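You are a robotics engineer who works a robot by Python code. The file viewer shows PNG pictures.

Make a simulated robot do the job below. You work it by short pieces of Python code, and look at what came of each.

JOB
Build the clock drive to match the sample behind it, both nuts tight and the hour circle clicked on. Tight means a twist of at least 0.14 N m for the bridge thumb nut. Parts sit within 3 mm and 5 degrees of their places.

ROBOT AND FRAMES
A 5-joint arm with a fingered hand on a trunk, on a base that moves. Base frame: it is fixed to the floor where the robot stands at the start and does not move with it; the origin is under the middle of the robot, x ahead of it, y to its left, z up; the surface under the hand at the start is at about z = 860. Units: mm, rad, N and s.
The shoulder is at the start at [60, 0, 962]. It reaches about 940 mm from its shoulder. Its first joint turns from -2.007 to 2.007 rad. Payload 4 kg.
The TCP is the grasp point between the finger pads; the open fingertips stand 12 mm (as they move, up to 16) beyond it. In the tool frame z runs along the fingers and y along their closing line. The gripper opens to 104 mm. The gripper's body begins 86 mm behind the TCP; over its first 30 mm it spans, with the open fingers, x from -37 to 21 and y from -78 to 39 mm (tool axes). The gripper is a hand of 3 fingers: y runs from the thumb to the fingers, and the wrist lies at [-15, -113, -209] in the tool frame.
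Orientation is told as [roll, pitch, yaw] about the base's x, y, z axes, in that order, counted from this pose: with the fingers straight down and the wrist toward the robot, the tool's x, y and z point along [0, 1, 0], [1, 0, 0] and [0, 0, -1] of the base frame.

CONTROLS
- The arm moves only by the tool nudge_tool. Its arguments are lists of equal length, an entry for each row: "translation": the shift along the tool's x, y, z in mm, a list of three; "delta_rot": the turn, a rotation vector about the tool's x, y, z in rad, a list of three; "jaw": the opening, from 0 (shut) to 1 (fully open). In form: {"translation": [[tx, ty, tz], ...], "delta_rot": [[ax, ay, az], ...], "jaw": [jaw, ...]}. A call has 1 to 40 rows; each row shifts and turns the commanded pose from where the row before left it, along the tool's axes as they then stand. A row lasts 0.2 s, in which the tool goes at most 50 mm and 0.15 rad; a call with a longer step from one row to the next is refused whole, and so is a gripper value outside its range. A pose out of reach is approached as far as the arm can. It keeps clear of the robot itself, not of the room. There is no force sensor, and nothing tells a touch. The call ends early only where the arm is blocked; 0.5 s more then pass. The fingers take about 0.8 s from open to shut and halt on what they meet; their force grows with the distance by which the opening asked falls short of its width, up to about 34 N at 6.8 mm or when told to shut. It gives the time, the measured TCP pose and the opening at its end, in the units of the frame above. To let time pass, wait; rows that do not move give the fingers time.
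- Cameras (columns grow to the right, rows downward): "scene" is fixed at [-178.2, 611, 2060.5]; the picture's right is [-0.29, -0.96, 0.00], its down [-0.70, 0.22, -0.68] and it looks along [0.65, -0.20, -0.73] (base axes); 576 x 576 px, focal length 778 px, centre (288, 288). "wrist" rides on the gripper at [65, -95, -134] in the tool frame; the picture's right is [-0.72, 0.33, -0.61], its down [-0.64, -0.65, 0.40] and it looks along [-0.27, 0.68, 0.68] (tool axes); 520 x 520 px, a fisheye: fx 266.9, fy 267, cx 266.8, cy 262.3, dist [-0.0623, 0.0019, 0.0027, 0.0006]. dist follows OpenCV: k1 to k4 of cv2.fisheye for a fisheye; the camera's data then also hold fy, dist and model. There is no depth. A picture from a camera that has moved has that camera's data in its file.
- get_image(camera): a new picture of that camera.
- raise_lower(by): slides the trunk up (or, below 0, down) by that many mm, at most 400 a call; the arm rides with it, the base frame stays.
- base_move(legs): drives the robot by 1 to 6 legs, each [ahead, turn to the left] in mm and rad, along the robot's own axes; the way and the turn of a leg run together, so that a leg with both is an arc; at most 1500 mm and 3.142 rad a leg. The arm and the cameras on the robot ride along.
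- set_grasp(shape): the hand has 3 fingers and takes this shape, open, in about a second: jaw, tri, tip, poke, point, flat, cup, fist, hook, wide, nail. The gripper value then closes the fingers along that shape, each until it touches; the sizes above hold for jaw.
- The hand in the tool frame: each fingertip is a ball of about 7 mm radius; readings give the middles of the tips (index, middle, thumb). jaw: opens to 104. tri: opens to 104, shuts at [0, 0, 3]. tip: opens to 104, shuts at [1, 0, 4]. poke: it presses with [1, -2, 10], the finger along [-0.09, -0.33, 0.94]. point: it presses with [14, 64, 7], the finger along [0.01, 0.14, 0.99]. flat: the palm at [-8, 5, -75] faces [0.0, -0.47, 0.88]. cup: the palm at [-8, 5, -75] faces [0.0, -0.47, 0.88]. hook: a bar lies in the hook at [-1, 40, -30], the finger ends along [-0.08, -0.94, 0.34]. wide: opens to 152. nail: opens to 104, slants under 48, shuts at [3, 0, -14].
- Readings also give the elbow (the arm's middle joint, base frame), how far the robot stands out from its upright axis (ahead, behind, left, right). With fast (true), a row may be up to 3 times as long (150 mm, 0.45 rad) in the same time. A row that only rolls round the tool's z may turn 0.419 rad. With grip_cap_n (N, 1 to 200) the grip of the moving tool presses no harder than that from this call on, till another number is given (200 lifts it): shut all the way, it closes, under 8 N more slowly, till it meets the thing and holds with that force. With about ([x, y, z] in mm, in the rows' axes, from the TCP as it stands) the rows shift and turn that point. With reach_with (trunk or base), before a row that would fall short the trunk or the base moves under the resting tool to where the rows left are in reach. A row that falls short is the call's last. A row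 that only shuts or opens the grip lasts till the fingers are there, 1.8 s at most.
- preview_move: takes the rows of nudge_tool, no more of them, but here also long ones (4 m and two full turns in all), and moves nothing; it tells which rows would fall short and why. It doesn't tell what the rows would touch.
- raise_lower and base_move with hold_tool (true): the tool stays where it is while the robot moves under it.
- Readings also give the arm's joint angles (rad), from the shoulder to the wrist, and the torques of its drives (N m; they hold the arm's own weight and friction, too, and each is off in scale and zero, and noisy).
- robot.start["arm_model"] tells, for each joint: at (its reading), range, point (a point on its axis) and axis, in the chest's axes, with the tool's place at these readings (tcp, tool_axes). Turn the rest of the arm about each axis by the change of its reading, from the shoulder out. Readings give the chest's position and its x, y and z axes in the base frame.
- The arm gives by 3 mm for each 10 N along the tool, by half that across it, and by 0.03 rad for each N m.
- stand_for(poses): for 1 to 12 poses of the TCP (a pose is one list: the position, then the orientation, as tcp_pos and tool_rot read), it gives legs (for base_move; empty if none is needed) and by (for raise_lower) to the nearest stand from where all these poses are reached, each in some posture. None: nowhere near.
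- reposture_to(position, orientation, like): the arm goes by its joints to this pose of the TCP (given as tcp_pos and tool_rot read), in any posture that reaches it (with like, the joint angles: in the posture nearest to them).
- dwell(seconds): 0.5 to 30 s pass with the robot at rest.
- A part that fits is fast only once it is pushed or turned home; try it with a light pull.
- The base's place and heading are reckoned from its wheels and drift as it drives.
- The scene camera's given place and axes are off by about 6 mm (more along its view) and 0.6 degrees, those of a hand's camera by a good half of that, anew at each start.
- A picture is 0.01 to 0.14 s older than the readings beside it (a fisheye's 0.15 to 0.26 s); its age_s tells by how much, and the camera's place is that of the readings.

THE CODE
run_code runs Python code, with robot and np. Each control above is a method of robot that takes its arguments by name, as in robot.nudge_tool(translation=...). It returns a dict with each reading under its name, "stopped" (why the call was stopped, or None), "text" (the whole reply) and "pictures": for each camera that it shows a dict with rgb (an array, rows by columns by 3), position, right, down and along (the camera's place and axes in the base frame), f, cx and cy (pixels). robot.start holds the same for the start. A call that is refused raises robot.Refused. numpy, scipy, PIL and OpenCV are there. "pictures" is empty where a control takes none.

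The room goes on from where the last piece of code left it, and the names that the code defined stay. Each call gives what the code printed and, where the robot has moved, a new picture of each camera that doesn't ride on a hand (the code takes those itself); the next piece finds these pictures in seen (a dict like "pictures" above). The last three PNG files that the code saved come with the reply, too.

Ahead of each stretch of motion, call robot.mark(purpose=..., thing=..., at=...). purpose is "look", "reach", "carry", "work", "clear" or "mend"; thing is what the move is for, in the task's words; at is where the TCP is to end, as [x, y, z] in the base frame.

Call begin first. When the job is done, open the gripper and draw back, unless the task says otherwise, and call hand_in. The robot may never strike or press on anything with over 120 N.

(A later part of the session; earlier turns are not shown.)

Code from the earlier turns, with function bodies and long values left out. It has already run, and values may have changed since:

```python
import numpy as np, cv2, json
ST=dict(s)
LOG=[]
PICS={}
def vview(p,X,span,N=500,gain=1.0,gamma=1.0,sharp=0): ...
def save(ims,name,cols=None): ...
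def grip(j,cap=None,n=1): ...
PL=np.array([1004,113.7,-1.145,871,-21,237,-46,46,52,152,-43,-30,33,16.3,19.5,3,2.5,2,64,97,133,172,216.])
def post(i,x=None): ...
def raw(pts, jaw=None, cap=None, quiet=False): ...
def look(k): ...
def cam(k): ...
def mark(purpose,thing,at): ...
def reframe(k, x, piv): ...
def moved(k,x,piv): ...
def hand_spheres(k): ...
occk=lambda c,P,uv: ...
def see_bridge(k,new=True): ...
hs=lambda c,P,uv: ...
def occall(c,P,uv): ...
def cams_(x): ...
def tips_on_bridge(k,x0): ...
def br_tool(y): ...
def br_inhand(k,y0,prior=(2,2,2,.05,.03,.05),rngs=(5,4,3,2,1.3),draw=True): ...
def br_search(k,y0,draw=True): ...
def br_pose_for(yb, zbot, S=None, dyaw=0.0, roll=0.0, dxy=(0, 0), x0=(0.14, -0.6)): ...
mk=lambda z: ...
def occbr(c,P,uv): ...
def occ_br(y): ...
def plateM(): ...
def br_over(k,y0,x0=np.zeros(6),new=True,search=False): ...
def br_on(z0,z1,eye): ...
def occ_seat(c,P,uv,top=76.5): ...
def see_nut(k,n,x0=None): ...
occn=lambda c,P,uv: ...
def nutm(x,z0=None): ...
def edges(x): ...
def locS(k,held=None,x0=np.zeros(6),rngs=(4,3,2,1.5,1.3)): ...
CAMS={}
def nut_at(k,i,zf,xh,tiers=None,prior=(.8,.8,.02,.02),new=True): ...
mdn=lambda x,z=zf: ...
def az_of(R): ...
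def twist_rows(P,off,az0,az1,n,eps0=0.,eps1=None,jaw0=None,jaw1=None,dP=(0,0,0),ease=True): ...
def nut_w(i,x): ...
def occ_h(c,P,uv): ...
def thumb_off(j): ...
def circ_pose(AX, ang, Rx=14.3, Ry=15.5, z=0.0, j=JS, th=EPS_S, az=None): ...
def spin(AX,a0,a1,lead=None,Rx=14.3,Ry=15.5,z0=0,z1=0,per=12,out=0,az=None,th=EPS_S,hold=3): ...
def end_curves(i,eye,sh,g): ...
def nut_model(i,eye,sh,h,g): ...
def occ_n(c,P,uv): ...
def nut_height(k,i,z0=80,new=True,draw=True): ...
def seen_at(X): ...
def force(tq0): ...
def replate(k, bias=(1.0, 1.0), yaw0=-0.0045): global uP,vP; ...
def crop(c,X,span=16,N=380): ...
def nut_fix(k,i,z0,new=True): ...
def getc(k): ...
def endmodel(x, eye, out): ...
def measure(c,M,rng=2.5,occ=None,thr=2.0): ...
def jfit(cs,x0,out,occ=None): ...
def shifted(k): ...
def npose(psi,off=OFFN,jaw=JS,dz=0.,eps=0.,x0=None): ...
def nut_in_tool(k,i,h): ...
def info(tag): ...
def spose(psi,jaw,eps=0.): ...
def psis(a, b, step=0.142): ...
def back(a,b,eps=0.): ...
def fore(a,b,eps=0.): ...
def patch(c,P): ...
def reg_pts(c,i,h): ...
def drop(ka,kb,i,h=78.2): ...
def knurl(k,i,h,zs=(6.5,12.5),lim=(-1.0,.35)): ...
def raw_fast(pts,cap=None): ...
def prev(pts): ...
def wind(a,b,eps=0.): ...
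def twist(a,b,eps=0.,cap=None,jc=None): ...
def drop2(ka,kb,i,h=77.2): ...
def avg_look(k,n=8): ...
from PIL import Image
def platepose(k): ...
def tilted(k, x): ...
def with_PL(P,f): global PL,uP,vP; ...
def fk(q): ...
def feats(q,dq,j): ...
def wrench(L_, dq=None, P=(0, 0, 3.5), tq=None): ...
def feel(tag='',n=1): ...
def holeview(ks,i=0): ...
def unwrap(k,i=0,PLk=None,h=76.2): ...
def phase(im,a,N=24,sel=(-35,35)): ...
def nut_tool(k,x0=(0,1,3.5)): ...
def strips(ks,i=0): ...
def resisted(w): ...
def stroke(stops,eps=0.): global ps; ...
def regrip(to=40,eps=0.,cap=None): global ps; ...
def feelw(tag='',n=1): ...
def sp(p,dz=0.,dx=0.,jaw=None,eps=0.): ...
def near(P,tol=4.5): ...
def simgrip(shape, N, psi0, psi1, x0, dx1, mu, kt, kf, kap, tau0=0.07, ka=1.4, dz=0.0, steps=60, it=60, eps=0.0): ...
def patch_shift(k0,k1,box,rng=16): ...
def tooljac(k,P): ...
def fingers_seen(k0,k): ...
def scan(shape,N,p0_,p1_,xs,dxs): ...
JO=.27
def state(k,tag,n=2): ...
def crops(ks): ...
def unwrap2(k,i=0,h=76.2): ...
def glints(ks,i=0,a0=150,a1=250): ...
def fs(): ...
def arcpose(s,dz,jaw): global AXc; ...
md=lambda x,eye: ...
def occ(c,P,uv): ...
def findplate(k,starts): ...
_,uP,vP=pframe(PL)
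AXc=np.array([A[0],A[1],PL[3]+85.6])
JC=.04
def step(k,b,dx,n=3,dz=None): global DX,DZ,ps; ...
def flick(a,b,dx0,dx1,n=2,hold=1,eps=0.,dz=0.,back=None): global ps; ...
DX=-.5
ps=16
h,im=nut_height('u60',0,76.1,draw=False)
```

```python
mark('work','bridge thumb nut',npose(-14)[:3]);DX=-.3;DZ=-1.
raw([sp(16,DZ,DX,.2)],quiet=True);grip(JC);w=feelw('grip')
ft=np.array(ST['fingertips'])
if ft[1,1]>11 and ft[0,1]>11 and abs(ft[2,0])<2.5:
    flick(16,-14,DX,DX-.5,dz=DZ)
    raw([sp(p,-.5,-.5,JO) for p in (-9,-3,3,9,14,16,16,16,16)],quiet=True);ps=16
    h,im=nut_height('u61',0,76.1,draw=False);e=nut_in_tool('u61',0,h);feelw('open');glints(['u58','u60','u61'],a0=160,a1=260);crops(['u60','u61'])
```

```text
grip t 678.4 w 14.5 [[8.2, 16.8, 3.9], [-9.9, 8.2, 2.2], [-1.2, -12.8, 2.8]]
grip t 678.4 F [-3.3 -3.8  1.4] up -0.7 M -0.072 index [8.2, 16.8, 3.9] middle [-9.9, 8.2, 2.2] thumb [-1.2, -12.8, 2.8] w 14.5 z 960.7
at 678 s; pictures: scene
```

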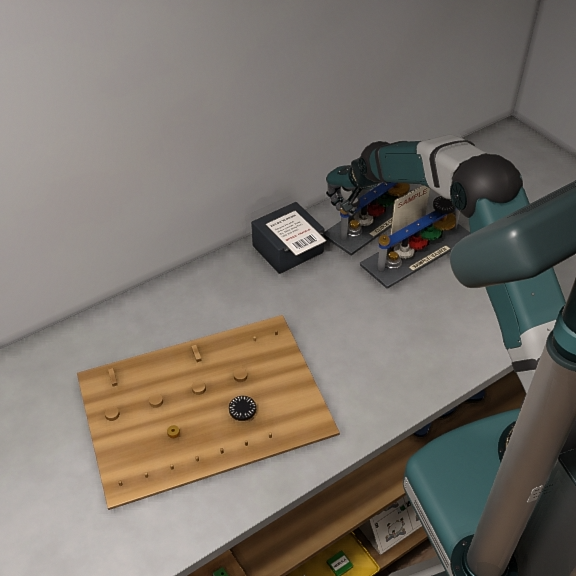

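```python
look('u61');locS('u61');nut_in_tool('u61',0,76.2);glints(['u58','u60','u61'],a0=160,a1=260);crops(['u55','u60','u61'])
for a in ('u55','u57','u61'): print(a,patch_shift('u42',a,(250,324,272,346)),patch_shift('u42',a,(262,266,284,286),9),patch_shift('u42',a,(286,280,306,300),9))
```

```text
u61 plate fit [4.86 1.57 1.12] [ 0.78 -4.04 10.02] rms 0.44 270 true-cmd [-0.03 -1.5  -1.62]
nut middle in tool [1.95 3.12 0.85]
u55 (array([ 0.5 , -0.75]), np.float32(0.99249786)) (array([-0.5, -1. ]), np.float32(0.98578787)) (array([-2.  , -2.25]), np.float32(0.9005466))
u57 (array([ 1.25, -1.  ]), np.float32(0.95293117)) (array([ 0.5, -0.5]), np.float32(0.9855475)) (array([0.  , 4.25]), np.float32(0.92403555))
u61 (array([2., 1.]), np.float32(0.9811038)) (array([ 0.25, -2.5 ]), np.float32(0.9659707)) (array([1.75, 6.  ]), np.float32(0.92168915))
at 678 s; pictures: b.png, w.png
```

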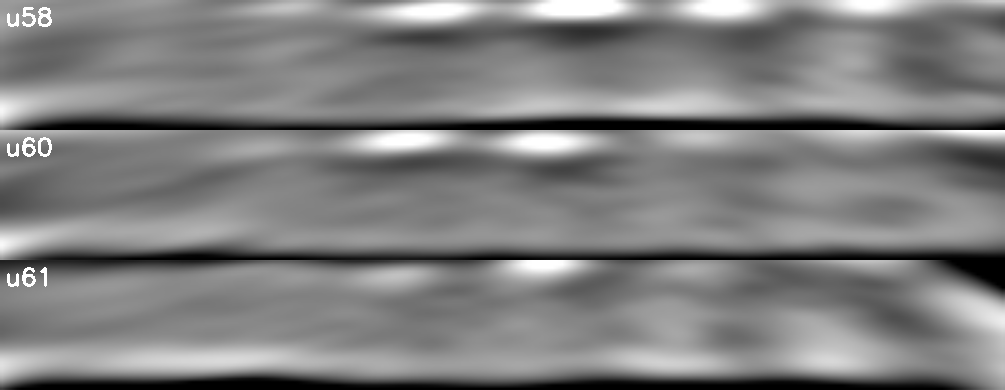

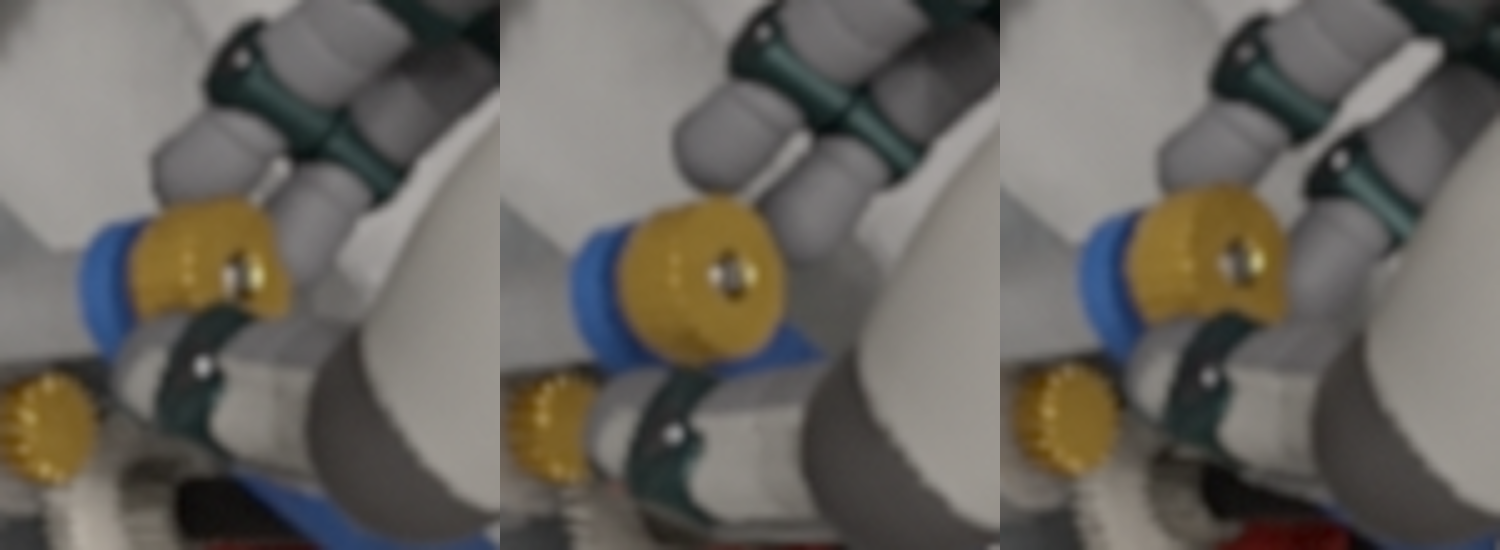

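```python
def circle3(ft=None):
    P=np.array(ft or ST['fingertips'])[:,:2];A=2*(P[1:]-P[0]);c=np.linalg.solve(A,(P[1:]**2).sum(1)-(P[0]**2).sum());return c.round(1),round(float(np.linalg.norm(P[0]-c)),1)
def flick(stops,dx,hold=1,eps=0.,dz=0.):
    global ps
    rows=[sp(p,dz,dx,JC,eps) for p in stops]+[sp(stops[-1],dz,dx,JC,eps)]*hold+[sp(stops[-1],dz,dx,JO,eps)]*2
    raw_fast(rows);ps=stops[-1];feelw('after')
def back(to,dz,dx,eps=0.):
    global ps
    raw_fast([sp(p,dz,dx,JO,eps) for p in psis(ps,to,.25)]+[sp(to,dz,dx,JO,eps)]*2);ps=to
JC=.10;DX=.9;DZ=-.7
raw([sp(16,DZ,.3,.24),sp(16,DZ,DX,.24),sp(16,DZ,DX,.2)],quiet=True);grip(JC);w=feelw('grip');c_,r_=circle3();print(c_,r_)
if abs(c_[0])<2.2:
    flick([7,-12],DX-.5,dz=DZ);back(16,DZ,DX)
    h,im=nut_height('u62',0,76.1,draw=False);e=nut_in_tool('u62',0,h);feelw('open');glints(['u58','u60','u62'],a0=160,a1=260);crops(['u60','u62'])
```

```text
grip t 680.3 w 17.6 [[7.9, 14.0, 3.3], [-8.5, 13.2, 3.0], [-0.5, -14.6, 2.0]]
grip t 680.3 F [-0.6 -1.5  1.3] up -1.1 M -0.045 index [7.9, 14.0, 3.3] middle [-8.5, 13.2, 3.0] thumb [-0.5, -14.6, 2.0] w 17.6 z 960.9
[0.3 0.7] 15.3
after t 682.4 F [ 0.2 -0.8 -2.4] up 2.4 M 0.002 index [8.3, 19.5, 3.0] middle [-7.5, 20.8, 3.9] thumb [0.4, -21.7, 2.2] w 28.3 z 962.3
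u62 plate fit [1.95 0.25 1.67] [ 5.04 -0.05  4.48] rms 0.46 278 true-cmd [ 0.07 -0.26  0.43]
u62 nut foot over plate 76.04 shift [0.52 0.26] sd [0.17 0.09 0.21] rms 0.42 87
nut middle in tool [0.06 2.2  3.56]
open t 683.8 F [0.  0.2 0.1] up -0.1 M 0.050 index [9.5, 22.2, 4.3] middle [-7.9, 21.8, 6.1] thumb [0.4, -21.7, 2.2] w 26.9 z 962.1
at 684 s; pictures: scene, b.png, w.png
```

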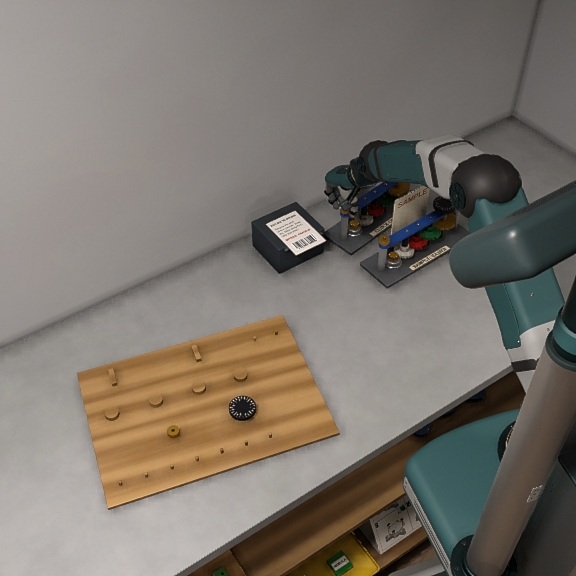

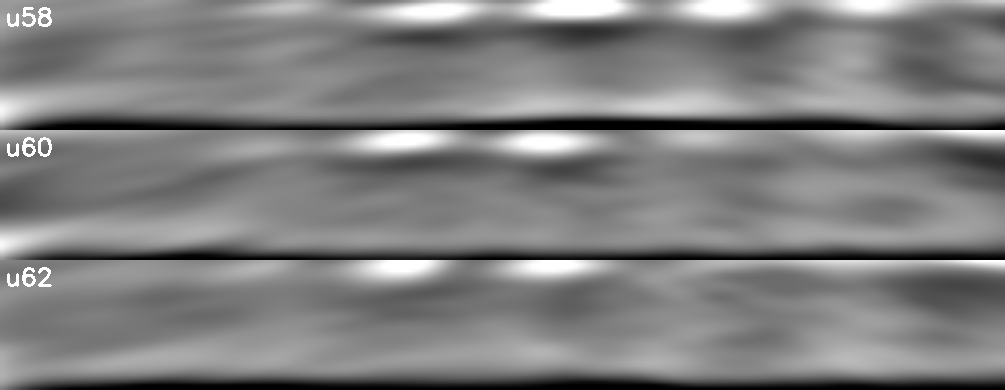

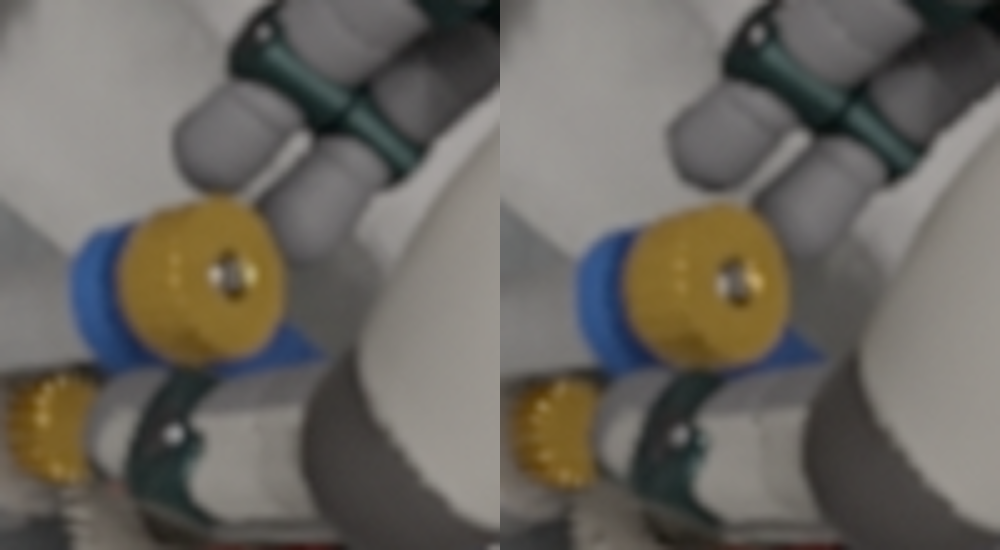

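```python
def deep(k,n=40):
    f=np.mean([robot.get_image(camera='wrist')['pictures']['wrist']['rgb'].astype(np.float32) for i in range(n)],0);PICS[k]['f32']=f;CAMS[k]['f32']=f
def topface(k,i=0,N=400):
    c,P=unwrap2(k,i);g=np.linspace(-12,12,N);U,V=np.meshgrid(g,-g)
    X=P+np.outer(U.ravel(),uP)+np.outer(V.ravel(),vP)+[0,0,13.8];im=patch(c,X).reshape(N,N,3);s=np.log(im[...,0]+im[...,1]);r=np.hypot(U,V);m=((r>4.5)&(r<9.8)).astype(float)
    d=s-cv2.GaussianBlur(s*m,(0,0),45)/(cv2.GaussianBlur(m,(0,0),45)+1e-6);return np.clip(128+d*1500,0,255).astype(np.uint8)
a3=[topface(k) for k in ('u54','u58','u60','u62')];deep('u62');a3.append(topface('u62'))
Image.fromarray(np.hstack(a3)).save('a.png')
v=vview(CAMS['u62'],post(0)+[0,0,85],30,800,gamma=1,sharp=1.5)['rgb'].astype(float);g=v[...,0]+v[...,1];Image.fromarray(np.clip((g-np.median(g[300:500,250:550]))*6+128,0,255).astype(np.uint8)).save('b.png')
```

```text
at 684 s; pictures: a.png, b.png
```

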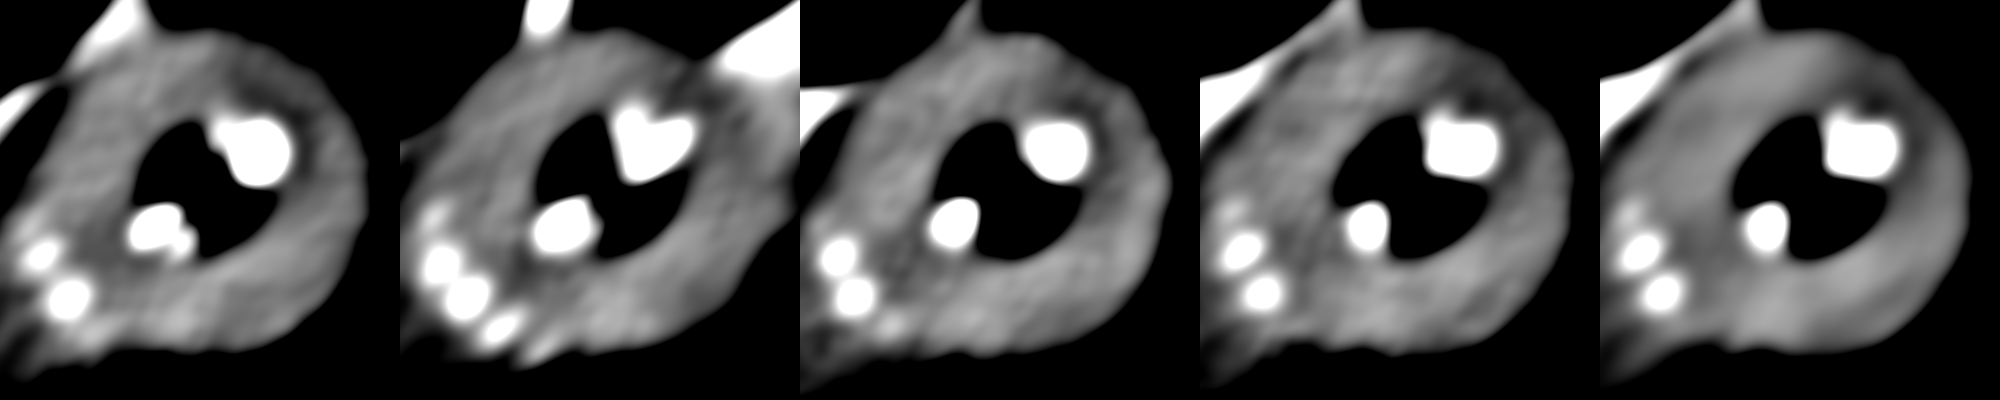

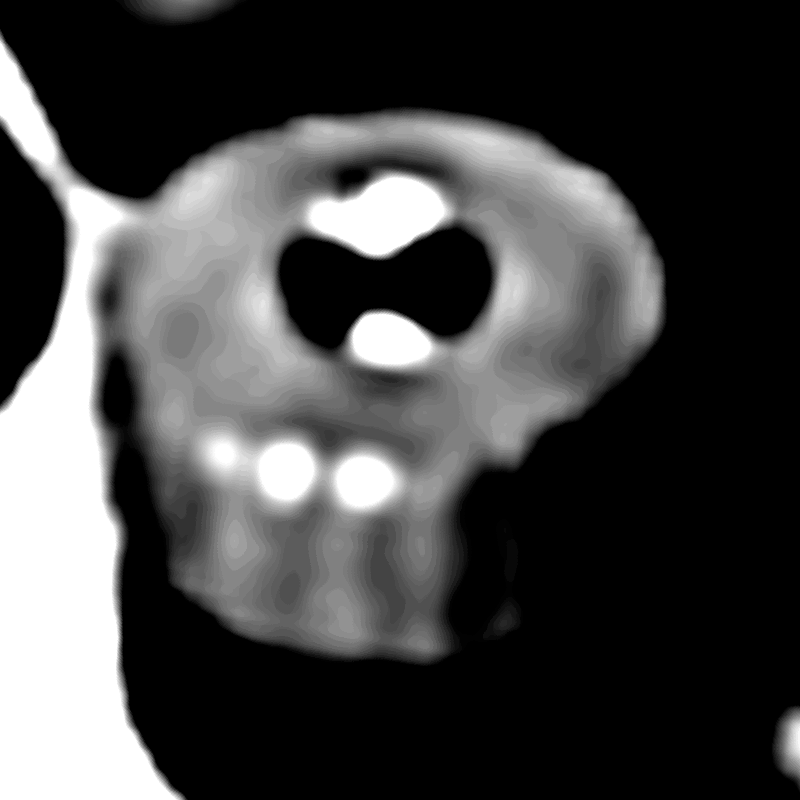

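```python
mark('work','bridge thumb nut',AXc)
grip(JC)
look('v0');KREF='v0';CAMS['v0']=cam('v0');feelw('gripped');print(circle3())
raw_fast([sp(6,DZ,DX-.3),sp(-5,DZ,DX-.5),sp(-5,DZ,DX-.5)]);ps=-5
w=feelw('held',2);print('M',w[3]-.007*w[0]);look('v1');print(circle3())
grip(JO)
back(16,DZ,DX)
look('v2');locS('v2')
glints(['u62','v2'],0,150,250)
```

```text
grip t 685.3 w 12.8 [[8.8, 14.3, 4.5], [-10.2, 12.0, 2.6], [-0.2, -13.6, 2.1]]
gripped t 685.3 F [-1.5 -0.8  1.1] up -0.8 M -0.103 index [8.8, 14.3, 4.5] middle [-10.2, 12.0, 2.6] thumb [-0.2, -13.6, 2.1] w 12.8 z 960.9
(array([0.7, 1.5]), 15.1)
held t 686.3 F [ 0.4 -2.3 -0.5] up 0.5 M 0.061 index [8.0, 12.8, 3.9] middle [-8.4, 12.5, 3.0] thumb [-4.3, -15.1, 2.7] w 13.7 z 961.7
held t 686.5 F [ 0.2 -2.3 -0.2] up 0.2 M 0.024 index [8.0, 12.8, 3.9] middle [-8.4, 12.5, 3.0] thumb [-2.2, -13.8, 2.4] w 13.8 z 961.7
M 0.04064613006220085
(array([0. , 0.6]), 14.6)
grip t 687.8 w 29.6 [[8.4, 20.7, 4.2], [-8.9, 21.7, 4.1], [-0.3, -22.4, 3.9]]
v2 plate fit [2.52 0.07 0.39] [ 2.02 -1.64  3.58] rms 0.42 271 true-cmd [ 1.19 -0.07 -0.51]
at 689 s; pictures: scene, b.png
```

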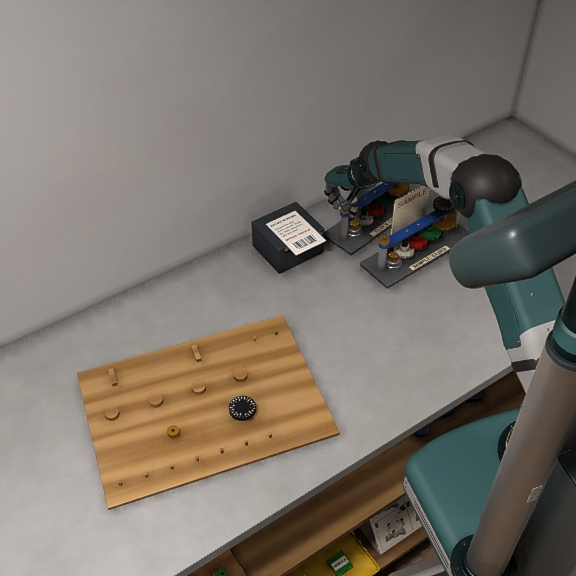

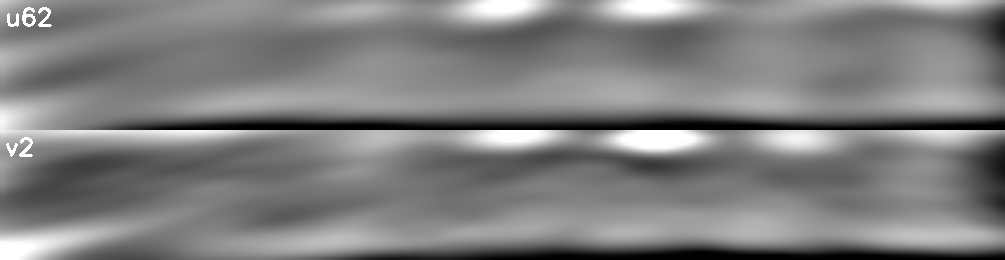

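```python
prevq=None
for L_ in LOG:
    if L_['time_s']>560 and 'joint torques' in L_:
        f,m,fw,sd=wrench(L_);ft=L_['fingertips']
        print('%.1f'%L_['time_s'],L_['shape'],'w%.1f'%L_['gripper_width'],'F',f.round(1),'M %.3f'%(m-.007*f[0]),'tq6 %.2f'%L_['joint torques'][6],'tq5 %.2f'%L_['joint torques'][5],'q6 %.3f'%L_['joint angles'][6],'yaw %.1f'%np.degrees(L_['tool_rot'][2]),'z%.1f'%L_['tcp_pos'][2],ft[0],ft[1],ft[2])
```

```text
150 yaw 10.5 z962.0 [10.3, 12.5, 3.1] [-7.9, 15.6, 2.5] [0.1, -12.5, 1.8]
638.1 tri w15.8 F [ 2.  -1.8  0.7] M 0.086 tq6 0.00 tq5 -1.30 q6 -0.002 yaw 3.3 z961.6 [9.3, 13.2, 3.4] [-9.5, 15.7, 3.7] [-0.9, -13.6, 1.9]
638.4 tri w15.4 F [ 1.5 -2.3  0.1] M 0.119 tq6 0.04 tq5 -1.35 q6 -0.002 yaw 3.4 z961.7 [9.3, 13.2, 3.4] [-11.1, 13.6, 2.8] [-0.9, -13.6, 1.9]
638.7 tri w15.6 F [ 1.5 -2.2  0.2] M 0.142 tq6 0.06 tq5 -1.31 q6 -0.002 yaw 3.4 z961.6 [7.7, 13.5, 2.8] [-11.1, 13.6, 2.8] [-0.9, -13.6, 1.9]
639.6 tri w15.6 F [1.1 0.5 0.7] M 0.093 tq6 0.00 tq5 -0.84 q6 0.141 yaw -3.6 z961.8 [8.0, 13.9, 3.2] [-11.1, 13.6, 2.8] [-0.9, -13.6, 1.9]
639.9 tri w15.6 F [1.5 0.8 1.1] M 0.110 tq6 0.00 tq5 -0.73 q6 0.140 yaw -3.5 z961.7 [8.0, 13.9, 3.2] [-11.1, 13.6, 2.8] [-0.9, -13.6, 1.9]
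640.2 tri w15.6 F [1.7 0.7 0.5] M 0.109 tq6 -0.01 tq5 -0.70 q6 0.140 yaw -3.5 z961.7 [8.0, 13.9, 3.2] [-11.1, 13.6, 2.8] [-0.9, -13.6, 1.9]
640.5 tri w15.6 F [1.8 0.4 0. ] M 0.128 tq6 0.00 tq5 -0.72 q6 0.140 yaw -3.5 z961.7 [8.0, 13.9, 3.2] [-11.1, 13.6, 2.8] [-0.9, -13.6, 1.9]
641.8 tri w12.9 F [-0.  -2.   1.9] M 0.046 tq6 0.03 tq5 -1.47 q6 0.353 yaw -13.7 z962.0 [10.1, 12.0, 3.7] [-9.5, 12.3, 1.9] [-1.6, -12.6, 2.1]
642.5 tri w12.1 F [ 0.6 -3.7  0.4] M 0.053 tq6 0.02 tq5 -1.57 q6 0.353 yaw -13.7 z963.5 [9.1, 9.5, 3.0] [-8.5, 11.2, 2.6] [0.0, -11.0, 2.1]
643.2 tri w12.1 F [ 0.2 -2.   1.1] M 0.028 tq6 0.00 tq5 -1.35 q6 0.353 yaw -13.7 z963.6 [9.1, 11.8, 4.1] [-8.5, 11.2, 2.6] [-0.7, -11.6, 1.6]
643.9 tri w12.0 F [ 0.4 -2.4  0.6] M -0.019 tq6 -0.04 tq5 -1.41 q6 0.353 yaw -13.7 z963.6 [7.9, 11.9, 3.0] [-8.5, 11.2, 2.6] [-0.7, -11.6, 1.6]
645.3 tri w28.3 F [-0.9 -0.1 -0.1] M 0.009 tq6 0.01 tq5 -0.76 q6 -0.335 yaw 19.5 z961.9 [8.9, 20.9, 3.7] [-8.1, 21.1, 3.9] [0.1, -22.5, 2.9]
645.6 tri w28.3 F [0.1 0.3 0.2] M 0.002 tq6 -0.03 tq5 -0.77 q6 -0.332 yaw 19.4 z961.6 [8.9, 20.9, 3.7] [-8.1, 21.1, 3.9] [0.1, -22.5, 2.9]
646.3 tri w24.0 F [-0.4 -4.6 -0.9] M -0.008 tq6 0.03 tq5 -1.70 q6 -0.330 yaw 19.3 z960.5 [8.2, 14.5, 2.9] [-8.7, 14.6, 1.9] [0.2, -15.1, 1.8]
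647.0 tri w16.9 F [-0.8 -3.6 -0.6] M -0.025 tq6 0.02 tq5 -1.46 q6 -0.330 yaw 19.2 z960.7 [8.9, 14.3, 3.2] [-8.9, 13.8, 2.2] [0.3, -13.7, 2.2]
648.4 tri w15.7 F [-1.1 -2.8  0.8] M 0.115 tq6 0.13 tq5 -1.57 q6 0.098 yaw -1.4 z960.8 [8.9, 14.3, 3.2] [-9.1, 15.1, 3.2] [-2.8, -13.1, 0.1]
648.8 tri w15.6 F [-2.1 -3.   0.6] M 0.124 tq6 0.17 tq5 -1.61 q6 0.098 yaw -1.4 z960.8 [8.9, 14.3, 3.2] [-9.1, 15.1, 3.2] [-1.5, -13.0, 1.9]
649.1 tri w15.6 F [-2.7 -3.1  0.2] M 0.140 tq6 0.20 tq5 -1.59 q6 0.098 yaw -1.4 z960.8 [8.9, 14.3, 3.2] [-8.6, 13.6, 3.4] [-1.5, -13.0, 1.9]
650.2 tri w8.6 F [4.9 7.  1.8] M 0.022 tq6 -0.25 tq5 0.65 q6 0.246 yaw -8.6 z960.6 [7.3, 7.7, 2.0] [-9.5, 8.1, 2.2] [11.9, 4.0, -3.2]
650.9 tri w6.4 F [ 7.6  6.1 -0.9] M -0.055 tq6 -0.41 tq5 0.95 q6 0.250 yaw -8.7 z963.6 [8.1, 9.7, 3.4] [-8.9, 9.4, 3.5] [8.7, 0.7, -1.7]
651.6 tri w10.3 F [ 8.8  7.4 -1. ] M -0.125 tq6 -0.52 tq5 1.28 q6 0.250 yaw -8.7 z964.2 [8.1, 11.9, 4.1] [-9.2, 11.7, 2.8] [9.4, -1.0, -1.3]
654.7 tri w51.3 F [-0.2  0.4  0.4] M 0.028 tq6 0.00 tq5 -0.77 q6 -0.339 yaw 19.4 z982.6 [9.2, 32.8, 3.7] [-9.4, 32.8, 3.1] [0.5, -33.5, 2.9]
656.5 tri w27.7 F [ 0.  -0.3 -0.4] M -0.018 tq6 -0.04 tq5 -0.83 q6 -0.370 yaw 20.7 z961.4 [8.9, 20.8, 4.1] [-9.4, 20.9, 3.6] [-0.3, -23.9, 4.0]
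657.2 tri w24.2 F [ 0.2 -1.1 -0.8] M -0.030 tq6 -0.05 tq5 -1.02 q6 -0.370 yaw 20.8 z963.7 [8.3, 19.2, 4.2] [-9.6, 17.5, 3.3] [-0.3, -15.6, 1.7]
657.9 tri w19.3 F [-0.7 -1.8  0.7] M 0.005 tq6 0.03 tq5 -1.19 q6 -0.370 yaw 20.7 z963.6 [9.9, 16.2, 2.5] [-9.3, 15.3, 3.1] [-0.2, -14.4, 2.4]
659.5 tri w18.5 F [-1.3 -8.   0.6] M 0.043 tq6 0.15 tq5 -2.46 q6 -0.283 yaw 17.2 z964.0 [8.0, 15.3, 3.2] [-7.3, 12.5, 3.3] [0.1, -16.4, 2.4]
659.8 tri w18.5 F [-0.9 -7.8  0.4] M -0.012 tq6 0.09 tq5 -2.46 q6 -0.283 yaw 17.2 z963.9 [8.0, 15.3, 3.2] [-7.3, 12.5, 3.3] [0.1, -16.4, 2.4]
661.7 tri w19.1 F [ 1.4 -3.  -0.5] M -0.026 tq6 -0.06 tq5 -1.50 q6 -0.211 yaw 14.2 z963.6 [9.6, 17.5, 2.1] [-8.7, 12.6, 1.4] [1.6, -14.2, 2.3]
663.2 tri w29.9 F [ 0.1 -0.   0.1] M 0.012 tq6 -0.02 tq5 -0.86 q6 -0.211 yaw 14.2 z962.8 [9.2, 20.3, 4.0] [-9.0, 21.3, 2.9] [0.0, -21.6, 2.0]
664.3 tri w29.7 F [-0.1 -0.7 -0.6] M -0.002 tq6 -0.02 tq5 -0.90 q6 -0.410 yaw 24.1 z961.1 [9.2, 20.3, 4.0] [-9.0, 21.3, 2.9] [0.0, -21.6, 2.0]
665.4 tri w15.0 F [-1.4 -2.4  1.1] M -0.002 tq6 0.06 tq5 -1.26 q6 -0.408 yaw 23.9 z960.5 [9.3, 14.6, 3.1] [-7.1, 14.2, 2.5] [1.3, -13.9, 2.5]
665.8 tri w14.6 F [-2.1 -2.6  1. ] M -0.072 tq6 0.03 tq5 -1.29 q6 -0.408 yaw 23.9 z960.7 [9.3, 14.6, 3.1] [-7.1, 14.2, 2.5] [1.3, -13.9, 2.5]
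666.1 tri w14.6 F [-1.9 -2.6  0.8] M -0.062 tq6 0.03 tq5 -1.27 q6 -0.408 yaw 23.9 z960.7 [9.3, 14.6, 3.1] [-7.1, 14.2, 2.5] [1.3, -13.9, 2.5]
666.4 tri w14.6 F [-1.7 -2.3  1.1] M -0.051 tq6 0.03 tq5 -1.25 q6 -0.408 yaw 23.9 z960.7 [9.3, 14.6, 3.1] [-7.1, 14.2, 2.5] [1.3, -13.9, 2.5]
667.1 tri w14.0 F [ 2.9 -2.2 -0.2] M 0.033 tq6 -0.07 tq5 -1.48 q6 -0.269 yaw 17.2 z960.5 [9.3, 14.6, 3.1] [-7.1, 14.2, 2.5] [-1.5, -13.6, 2.3]
667.5 tri w14.0 F [ 4.5 -2.7 -0.3] M 0.000 tq6 -0.14 tq5 -1.62 q6 -0.267 yaw 17.2 z960.5 [9.3, 14.6, 3.1] [-7.1, 14.2, 2.5] [-1.5, -13.6, 2.3]
668.0 tri w14.1 F [ 4.3 -2.8 -0.4] M 0.018 tq6 -0.12 tq5 -1.64 q6 -0.267 yaw 17.2 z960.5 [9.8, 13.7, 2.4] [-7.1, 14.2, 2.5] [-1.5, -13.6, 2.3]
668.8 tri w13.9 F [ 5.8 -3.9 -0.3] M 0.075 tq6 -0.11 tq5 -1.89 q6 -0.147 yaw 11.1 z961.6 [9.8, 13.7, 2.4] [-7.3, 12.6, 2.5] [-1.5, -13.6, 2.3]
669.3 tri w13.4 F [ 2.4 -5.1  0.1] M 0.017 tq6 -0.03 tq5 -2.02 q6 -0.145 yaw 11.0 z961.8 [9.0, 14.8, 3.4] [-9.9, 9.3, 2.1] [-0.7, -12.6, 1.2]
669.6 tri w13.8 F [ 0.4 -5.2 -0.2] M 0.042 tq6 0.05 tq5 -1.93 q6 -0.145 yaw 11.0 z961.2 [7.5, 16.1, 4.1] [-9.1, 9.2, 1.6] [1.0, -13.9, 1.6]
671.2 tri w30.0 F [-0.3 -0.1 -0.1] M 0.017 tq6 0.00 tq5 -0.80 q6 -0.520 yaw 29.0 z963.2 [7.7, 21.4, 4.6] [-8.6, 21.6, 4.3] [0.1, -22.4, 2.6]
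672.3 tri w18.2 F [-1.  -3.2 -0.6] M -0.019 tq6 0.03 tq5 -1.30 q6 -0.518 yaw 29.0 z963.7 [7.7, 15.8, 4.1] [-10.0, 11.9, 1.4] [-0.4, -14.2, 2.2]
673.2 tri w13.3 F [-5.6 -4.3 -1. ] M -0.082 tq6 0.14 tq5 -0.93 q6 -0.520 yaw 28.8 z965.2 [10.1, 16.0, 5.0] [-9.6, 3.9, -0.8] [0.0, -13.2, 1.6]
675.2 tri w29.2 F [-0.1  0.4  0.5] M -0.002 tq6 -0.04 tq5 -0.82 q6 0.164 yaw -4.0 z964.2 [7.7, 21.4, 4.4] [-8.6, 20.9, 3.9] [0.1, -22.9, 2.6]
676.8 tri w29.2 F [-0.2 -0.2 -0.1] M 0.023 tq6 0.00 tq5 -0.85 q6 -0.332 yaw 20.3 z963.0 [7.7, 21.4, 4.4] [-8.6, 20.9, 3.9] [-0.6, -22.5, 2.7]
677.5 tri w20.9 F [ 0.1 -1.9  0.1] M -0.044 tq6 -0.04 tq5 -1.29 q6 -0.332 yaw 20.1 z959.9 [9.0, 16.2, 5.1] [-9.2, 14.8, 2.6] [0.5, -14.4, 1.8]
678.4 tri w14.5 F [-3.3 -3.8  1.4] M -0.049 tq6 0.10 tq5 -1.47 q6 -0.332 yaw 20.1 z960.7 [8.2, 16.8, 3.9] [-9.9, 8.2, 2.2] [-1.2, -12.8, 2.8]
679.4 tri w22.7 F [-2.  -0.4  0.6] M -0.036 tq6 0.02 tq5 -0.83 q6 -0.330 yaw 20.2 z960.9 [8.2, 16.8, 3.9] [-10.0, 12.8, 1.8] [-0.7, -17.1, 1.6]
680.3 tri w17.6 F [-0.6 -1.5  1.3] M -0.041 tq6 -0.01 tq5 -1.23 q6 -0.330 yaw 20.1 z960.9 [7.9, 14.0, 3.3] [-8.5, 13.2, 3.0] [-0.5, -14.6, 2.0]
682.4 tri w28.3 F [ 0.2 -0.8 -2.4] M 0.001 tq6 -0.06 tq5 -0.74 q6 0.246 yaw -7.8 z962.3 [8.3, 19.5, 3.0] [-7.5, 20.8, 3.9] [0.4, -21.7, 2.2]
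683.8 tri w26.9 F [0.  0.2 0.1] M 0.050 tq6 0.01 tq5 -0.77 q6 -0.332 yaw 20.2 z962.1 [9.5, 22.2, 4.3] [-7.9, 21.8, 6.1] [0.4, -21.7, 2.2]
685.3 tri w12.8 F [-1.5 -0.8  1.1] M -0.093 tq6 -0.03 tq5 -1.01 q6 -0.328 yaw 20.0 z960.9 [8.8, 14.3, 4.5] [-10.2, 12.0, 2.6] [-0.2, -13.6, 2.1]
686.3 tri w13.7 F [ 0.4 -2.3 -0.5] M 0.058 tq6 0.02 tq5 -1.24 q6 0.099 yaw -0.7 z961.7 [8.0, 12.8, 3.9] [-8.4, 12.5, 3.0] [-4.3, -15.1, 2.7]
686.5 tri w13.8 F [ 0.2 -2.3 -0.2] M 0.023 tq6 0.00 tq5 -1.31 q6 0.098 yaw -0.6 z961.7 [8.0, 12.8, 3.9] [-8.4, 12.5, 3.0] [-2.2, -13.8, 2.4]
687.8 tri w29.6 F [0.1 0.3 0.4] M 0.014 tq6 -0.03 tq5 -0.84 q6 0.098 yaw -0.7 z960.7 [8.4, 20.7, 4.2] [-8.9, 21.7, 4.1] [-0.3, -22.4, 3.9]
689.0 tri w29.1 F [-0.   0.4  0.4] M 0.033 tq6 0.00 tq5 -0.74 q6 -0.332 yaw 20.2 z962.2 [8.4, 20.7, 4.2] [-8.7, 21.4, 3.7] [-0.3, -22.4, 3.9]
at 689 s; pictures: none, as the robot has not moved
```

```python
for L_ in LOG:
    if 575<L_['time_s']<638.5 and 'joint torques' in L_:
        f,m,fw,sd=wrench(L_);ft=np.array(L_['fingertips'])
        print('%.1f'%L_['time_s'],L_['shape'],'w%.1f'%L_['gripper_width'],'F%.0f,%.0f,%.0f'%tuple(f),'M%.3f'%(m-.007*f[0]),'yaw%.0f'%np.degrees(L_['tool_rot'][2]),'z%.1f'%L_['tcp_pos'][2],' '.join('%.1f,%.1f,%.1f'%tuple(x) for x in ft))
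```

```text
575.4 tip w100.7 F0,0,-0 M0.040 yaw31 z984.9 0.3,56.9,2.5 -8.9,-3.9,-45.3 -0.2,-59.3,1.8
577.5 tip w31.1 F0,-0,-0 M0.003 yaw31 z962.7 -0.1,23.0,4.2 -9.2,-3.9,-46.6 0.4,-24.2,3.0
578.8 tip w18.0 F-1,0,2 M0.007 yaw31 z962.4 1.1,14.1,4.0 -9.0,-4.6,-53.8 0.1,-16.8,3.6
580.5 tip w17.4 F-0,-1,3 M-0.015 yaw16 z963.3 0.2,14.1,4.8 -9.6,-2.7,-58.0 -0.2,-18.1,3.3
581.5 tip w17.5 F-1,-3,2 M0.037 yaw-0 z964.2 0.2,14.1,4.8 -9.6,-2.7,-58.0 -0.2,-18.1,3.3
582.5 tip w17.3 F-2,-1,1 M0.023 yaw-16 z963.7 0.5,13.6,4.0 -8.0,-3.4,-59.1 -2.3,-16.4,3.4
583.8 tip w17.7 F-2,0,1 M0.020 yaw-34 z963.8 0.9,15.4,3.9 -8.0,-3.4,-59.1 0.2,-16.9,2.9
584.1 tip w17.7 F-2,1,2 M0.066 yaw-34 z963.7 0.9,15.4,3.9 -8.0,-3.4,-59.1 0.2,-16.9,2.9
587.4 tip w31.1 F0,-1,-1 M0.020 yaw33 z963.1 0.0,22.7,4.2 -8.1,-4.0,-46.7 -0.2,-23.0,2.5
587.7 tip w31.1 F0,-0,-0 M-0.046 yaw33 z963.0 0.0,22.7,4.2 -8.1,-4.0,-46.7 -0.2,-23.0,2.5
588.7 tip w31.1 F-0,1,1 M-0.036 yaw44 z962.4 0.0,22.7,4.2 -8.1,-4.0,-46.7 -0.2,-23.0,2.5
590.0 tip w18.2 F-1,-1,0 M-0.081 yaw44 z962.0 0.1,15.5,4.8 -7.6,-3.8,-52.9 -0.6,-15.4,3.3
590.5 tip w18.2 F-1,0,2 M-0.026 yaw44 z962.0 0.1,15.5,4.8 -8.0,-3.7,-56.8 -0.6,-15.4,3.3
591.8 tip w17.6 F-1,-0,1 M-0.061 yaw38 z962.2 0.0,16.2,4.3 -9.5,-1.9,-59.2 -1.4,-15.9,2.8
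592.9 tip w16.6 F-3,-1,-0 M0.016 yaw31 z963.1 -0.1,15.2,3.6 -9.2,-1.7,-57.7 -2.5,-16.3,2.6
594.0 tip w16.6 F-4,0,2 M0.054 yaw25 z963.5 -0.1,15.2,3.6 -9.2,-1.7,-57.7 -2.5,-16.3,2.6
594.8 tip w16.2 F-2,-0,0 M0.070 yaw19 z961.9 -0.1,15.2,3.6 -9.2,-1.7,-57.7 -2.5,-16.3,2.6
596.2 tip w16.2 F4,-0,1 M0.079 yaw-9 z963.3 -0.1,15.2,3.6 -9.2,-1.7,-57.7 2.5,-15.6,2.6
597.9 tip w15.7 F4,1,4 M0.132 yaw-34 z962.4 -0.1,15.2,3.6 -9.2,-1.7,-57.7 -0.3,-16.3,3.0
598.1 tip w15.7 F4,-1,2 M0.100 yaw-34 z962.4 -0.1,15.2,3.6 -9.2,-1.7,-57.7 -0.3,-16.3,3.0
598.4 tip w15.7 F4,-1,2 M0.072 yaw-34 z962.4 -0.1,15.2,3.6 -9.2,-1.7,-57.7 -0.3,-16.3,3.0
598.7 tip w15.7 F5,-1,3 M0.060 yaw-34 z962.4 -0.1,15.2,3.6 -9.2,-1.7,-57.7 -0.3,-16.3,3.0
599.0 tip w15.7 F4,-1,2 M0.046 yaw-34 z962.4 -0.1,15.2,3.6 -9.2,-1.7,-57.7 -0.3,-16.3,3.0
601.7 tip w31.9 F0,1,1 M0.022 yaw31 z962.3 0.4,22.8,4.1 -8.6,-4.5,-47.0 0.3,-24.2,2.4
602.1 tip w31.9 F-0,-0,-0 M-0.013 yaw32 z962.1 0.4,22.8,4.1 -8.6,-4.5,-47.0 0.3,-24.2,2.4
603.4 tip w18.8 F-2,1,1 M-0.027 yaw31 z961.2 0.6,13.5,4.3 -9.1,-3.8,-54.4 0.3,-17.0,2.0
605.2 tip w18.6 F2,0,0 M0.067 yaw24 z961.6 0.6,13.5,4.3 -8.8,-2.8,-57.9 -1.0,-16.6,2.1
605.9 tip w17.3 F1,2,1 M0.006 yaw24 z963.2 0.1,14.8,3.9 -9.4,-2.1,-59.0 -0.2,-16.5,3.1
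606.8 tip w17.5 F-2,-0,-1 M0.016 yaw15 z962.5 1.5,14.2,3.5 -9.4,-2.1,-59.0 -0.6,-17.4,3.6
607.1 tip w17.5 F-2,0,-1 M0.000 yaw15 z962.4 1.5,14.2,3.5 -9.4,-2.1,-59.0 -0.6,-17.4,3.6
607.7 tip w17.5 F-2,0,-1 M0.010 yaw15 z962.1 1.5,14.2,3.5 -9.4,-2.1,-59.0 -0.6,-17.4,3.6
607.9 tip w17.5 F-3,0,-2 M-0.002 yaw15 z962.1 1.5,14.2,3.5 -9.4,-2.1,-59.0 -0.6,-17.4,3.6
608.2 tip w17.5 F-2,0,-2 M0.031 yaw15 z962.1 1.5,14.2,3.5 -9.4,-2.1,-59.0 -0.6,-17.4,3.6
608.5 tip w17.5 F-2,-1,-3 M0.030 yaw15 z962.0 1.5,14.2,3.5 -9.4,-2.1,-59.0 -0.6,-17.4,3.6
609.2 tip w17.5 F-4,-0,-7 M0.052 yaw15 z960.2 1.5,14.2,3.5 -9.4,-2.1,-59.0 0.4,-16.9,3.0
609.5 tip w17.5 F-4,0,-6 M0.047 yaw15 z960.0 1.5,14.2,3.5 -9.4,-2.1,-59.0 0.4,-16.9,3.0
609.8 tip w17.5 F-4,-0,-7 M0.053 yaw15 z959.9 1.5,14.2,3.5 -9.4,-2.1,-59.0 0.4,-16.9,3.0
610.8 tip w18.3 F-3,-2,-0 M0.087 yaw2 z959.6 -0.6,13.7,4.1 -9.4,-2.1,-59.0 0.3,-16.4,2.3
611.4 tip w17.4 F2,-1,1 M0.032 yaw2 z961.3 -0.6,13.7,4.1 -9.4,-2.1,-59.0 4.6,-16.4,3.7
612.4 tip w18.1 F6,0,2 M0.042 yaw-12 z961.0 1.1,14.4,4.6 -9.4,-2.1,-59.0 2.8,-16.3,2.4
612.6 tip w18.1 F7,-0,2 M-0.015 yaw-12 z961.0 1.1,14.4,4.6 -9.4,-2.1,-59.0 2.8,-16.3,2.4
613.3 tip w18.1 F5,-1,2 M-0.006 yaw-12 z960.9 1.1,14.4,4.6 -9.4,-2.1,-59.0 1.1,-15.8,2.4
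613.6 tip w18.1 F4,-0,2 M0.053 yaw-12 z960.9 1.1,14.4,4.6 -9.4,-2.1,-59.0 1.1,-15.8,2.4
613.9 tip w18.1 F4,-1,2 M-0.008 yaw-12 z960.9 1.1,14.4,4.6 -9.4,-2.1,-59.0 1.1,-15.8,2.4
614.8 tip w17.5 F0,-1,6 M0.023 yaw-12 z962.5 0.7,12.9,3.8 -9.4,-2.1,-59.0 0.2,-16.0,2.3
615.1 tip w17.5 F1,-2,7 M-0.015 yaw-12 z962.7 0.7,12.9,3.8 -9.4,-2.1,-59.0 0.2,-16.0,2.3
615.4 tip w17.5 F1,-1,7 M-0.029 yaw-12 z962.7 0.7,12.9,3.8 -9.4,-2.1,-59.0 0.2,-16.0,2.3
615.7 tip w17.5 F1,-1,7 M-0.004 yaw-12 z962.7 0.7,12.9,3.8 -9.4,-2.1,-59.0 0.2,-16.0,2.3
617.0 tip w30.8 F0,-0,-0 M-0.048 yaw-12 z963.9 1.4,21.1,4.4 -9.1,-4.1,-53.0 0.0,-22.6,3.1
618.7 tip w32.2 F0,0,-0 M0.008 yaw32 z962.2 -0.2,22.3,4.4 -9.3,-3.3,-47.2 0.6,-24.7,2.8
619.7 tip w32.2 F1,-1,-2 M0.003 yaw31 z963.5 -0.2,22.3,4.4 -9.3,-3.3,-47.2 0.6,-24.7,2.8
620.4 tip w26.4 F-0,-0,-0 M-0.023 yaw31 z962.5 1.0,19.0,3.9 -9.3,-3.3,-47.2 0.3,-18.8,1.4
621.3 tip w21.7 F0,-1,-1 M-0.057 yaw31 z962.4 2.2,15.7,2.8 -8.9,-4.0,-54.5 1.0,-15.8,1.7
621.8 tip w21.6 F0,-0,0 M-0.081 yaw31 z962.4 2.2,15.7,2.8 -9.1,-3.3,-57.3 1.0,-15.8,1.7
622.1 tip w21.5 F0,-0,0 M-0.052 yaw31 z962.4 2.2,15.7,2.8 -9.0,-1.9,-58.0 1.0,-15.8,1.7
622.4 tip w21.5 F0,-0,-0 M-0.041 yaw31 z962.4 2.2,15.7,2.8 -9.0,-1.9,-58.0 1.0,-15.8,1.7
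623.4 tip w20.7 F-0,-2,1 M0.055 yaw16 z963.5 1.5,13.9,3.3 -9.0,-1.9,-58.0 -2.1,-16.4,1.8
623.8 tip w20.6 F-0,-2,1 M-0.026 yaw17 z963.6 1.5,13.9,3.3 -9.0,-1.9,-58.0 -2.1,-16.4,1.8
624.1 tip w20.0 F-2,-2,-0 M0.031 yaw17 z963.6 1.5,13.9,3.3 -9.0,-1.9,-58.0 -2.1,-16.4,1.8
625.4 tip w9.7 F9,2,-1 M-0.039 yaw4 z963.1 3.9,3.3,0.9 -9.0,-1.9,-58.0 9.2,1.9,-1.9
626.1 tip w3.8 F5,0,-2 M-0.060 yaw3 z963.8 3.2,6.8,2.4 -8.6,-4.7,-50.9 11.0,3.2,-0.7
626.8 tip w3.9 F3,2,-1 M-0.054 yaw3 z963.8 0.9,6.7,3.1 -8.4,-4.3,-52.8 10.0,4.0,-0.8
629.4 tip w60.2 F0,-0,-0 M0.010 yaw25 z984.6 0.3,37.7,3.6 -9.5,-4.0,-47.1 0.0,-39.2,3.4
630.3 tri w97.2 F0,-0,-0 M0.049 yaw25 z984.2 9.1,57.9,2.9 -9.8,55.2,5.5 -0.1,-59.4,1.6
633.5 tri w26.0 F-0,-1,-1 M-0.019 yaw17 z962.7 9.2,21.0,3.7 -9.6,21.0,4.1 -0.1,-20.6,3.0
634.2 tri w22.8 F1,-3,-1 M-0.085 yaw17 z961.7 8.3,15.7,2.4 -9.1,16.2,2.5 -0.3,-13.9,1.4
634.9 tri w15.4 F1,-2,1 M-0.048 yaw17 z961.9 8.6,13.8,2.3 -11.6,13.6,3.2 0.2,-13.2,2.5
635.6 tri w15.0 F1,-1,-0 M-0.090 yaw17 z962.2 7.8,13.6,2.9 -8.9,14.4,3.7 1.0,-14.6,2.1
636.0 tri w15.3 F1,-2,-1 M-0.033 yaw17 z962.2 9.2,13.7,3.8 -8.9,14.4,3.7 1.0,-14.6,2.1
636.7 tri w15.2 F1,-3,-1 M0.076 yaw11 z962.1 10.3,12.5,3.1 -9.6,14.6,3.3 0.1,-12.5,1.8
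637.0 tri w15.1 F1,-2,-0 M-0.037 yaw11 z962.0 10.3,12.5,3.1 -7.9,15.6,2.5 0.1,-12.5,1.8
638.1 tri w15.8 F2,-2,1 M0.086 yaw3 z961.6 9.3,13.2,3.4 -9.5,15.7,3.7 -0.9,-13.6,1.9
638.4 tri w15.4 F2,-2,0 M0.119 yaw3 z961.7 9.3,13.2,3.4 -11.1,13.6,2.8 -0.9,-13.6,1.9
at 689 s; pictures: none, as the robot has not moved
```

```python
ims=[]
for k in ['v0','v1','v2']:
    im=PICS[k]['rgb'] if 'rgb' in PICS[k] else CAMS[k]['rgb']
    ims.append(cv2.resize((255*(im[200:400,170:370]/255.)**.6).astype(np.uint8),(600,600),interpolation=cv2.INTER_CUBIC))
save(ims,'a.png')
Image.fromarray(cv2.resize((255*(im/255.)**.6).astype(np.uint8),(1040,1040),interpolation=cv2.INTER_CUBIC)).save('b.png')
print(robot.start['text'])
```

```text
time_s: 0.0
tcp_pos: [587.5, -333.5, 1202.5]
tool_rot: [0.005, 0.001, -0.595]
gripper_width: 103.6
shape: jaw
fingertips: [[5.6, 58.1, 2.5], [-11.6, 58.9, 3.7], [-0.1, -58.3, 1.6]]
joint angles: [0.588, 0.504, 0.0, 0.67, 0.0, 1.319, 0.009]
joint torques: [0.88, -19.92, -0.41, -6.23, -0.08, -0.85, -0.04]
elbow: [223.5, -106.0, 1242.6]
trunk travel left (down, up): [-475.0, 515.0]
robot x, y, heading: [-0.2, 3.0, 0.003]
stands out: [650.0, 286.0, 326.0, 392.0]
chest position: [-0.1, -0.1, 960.8]
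chest axes: [[1.0, 0.0, 0.0], [0.0, 1.0, 0.0], [0.0, 0.0, 1.0]]
at 689 s; pictures: a.png, b.png
```

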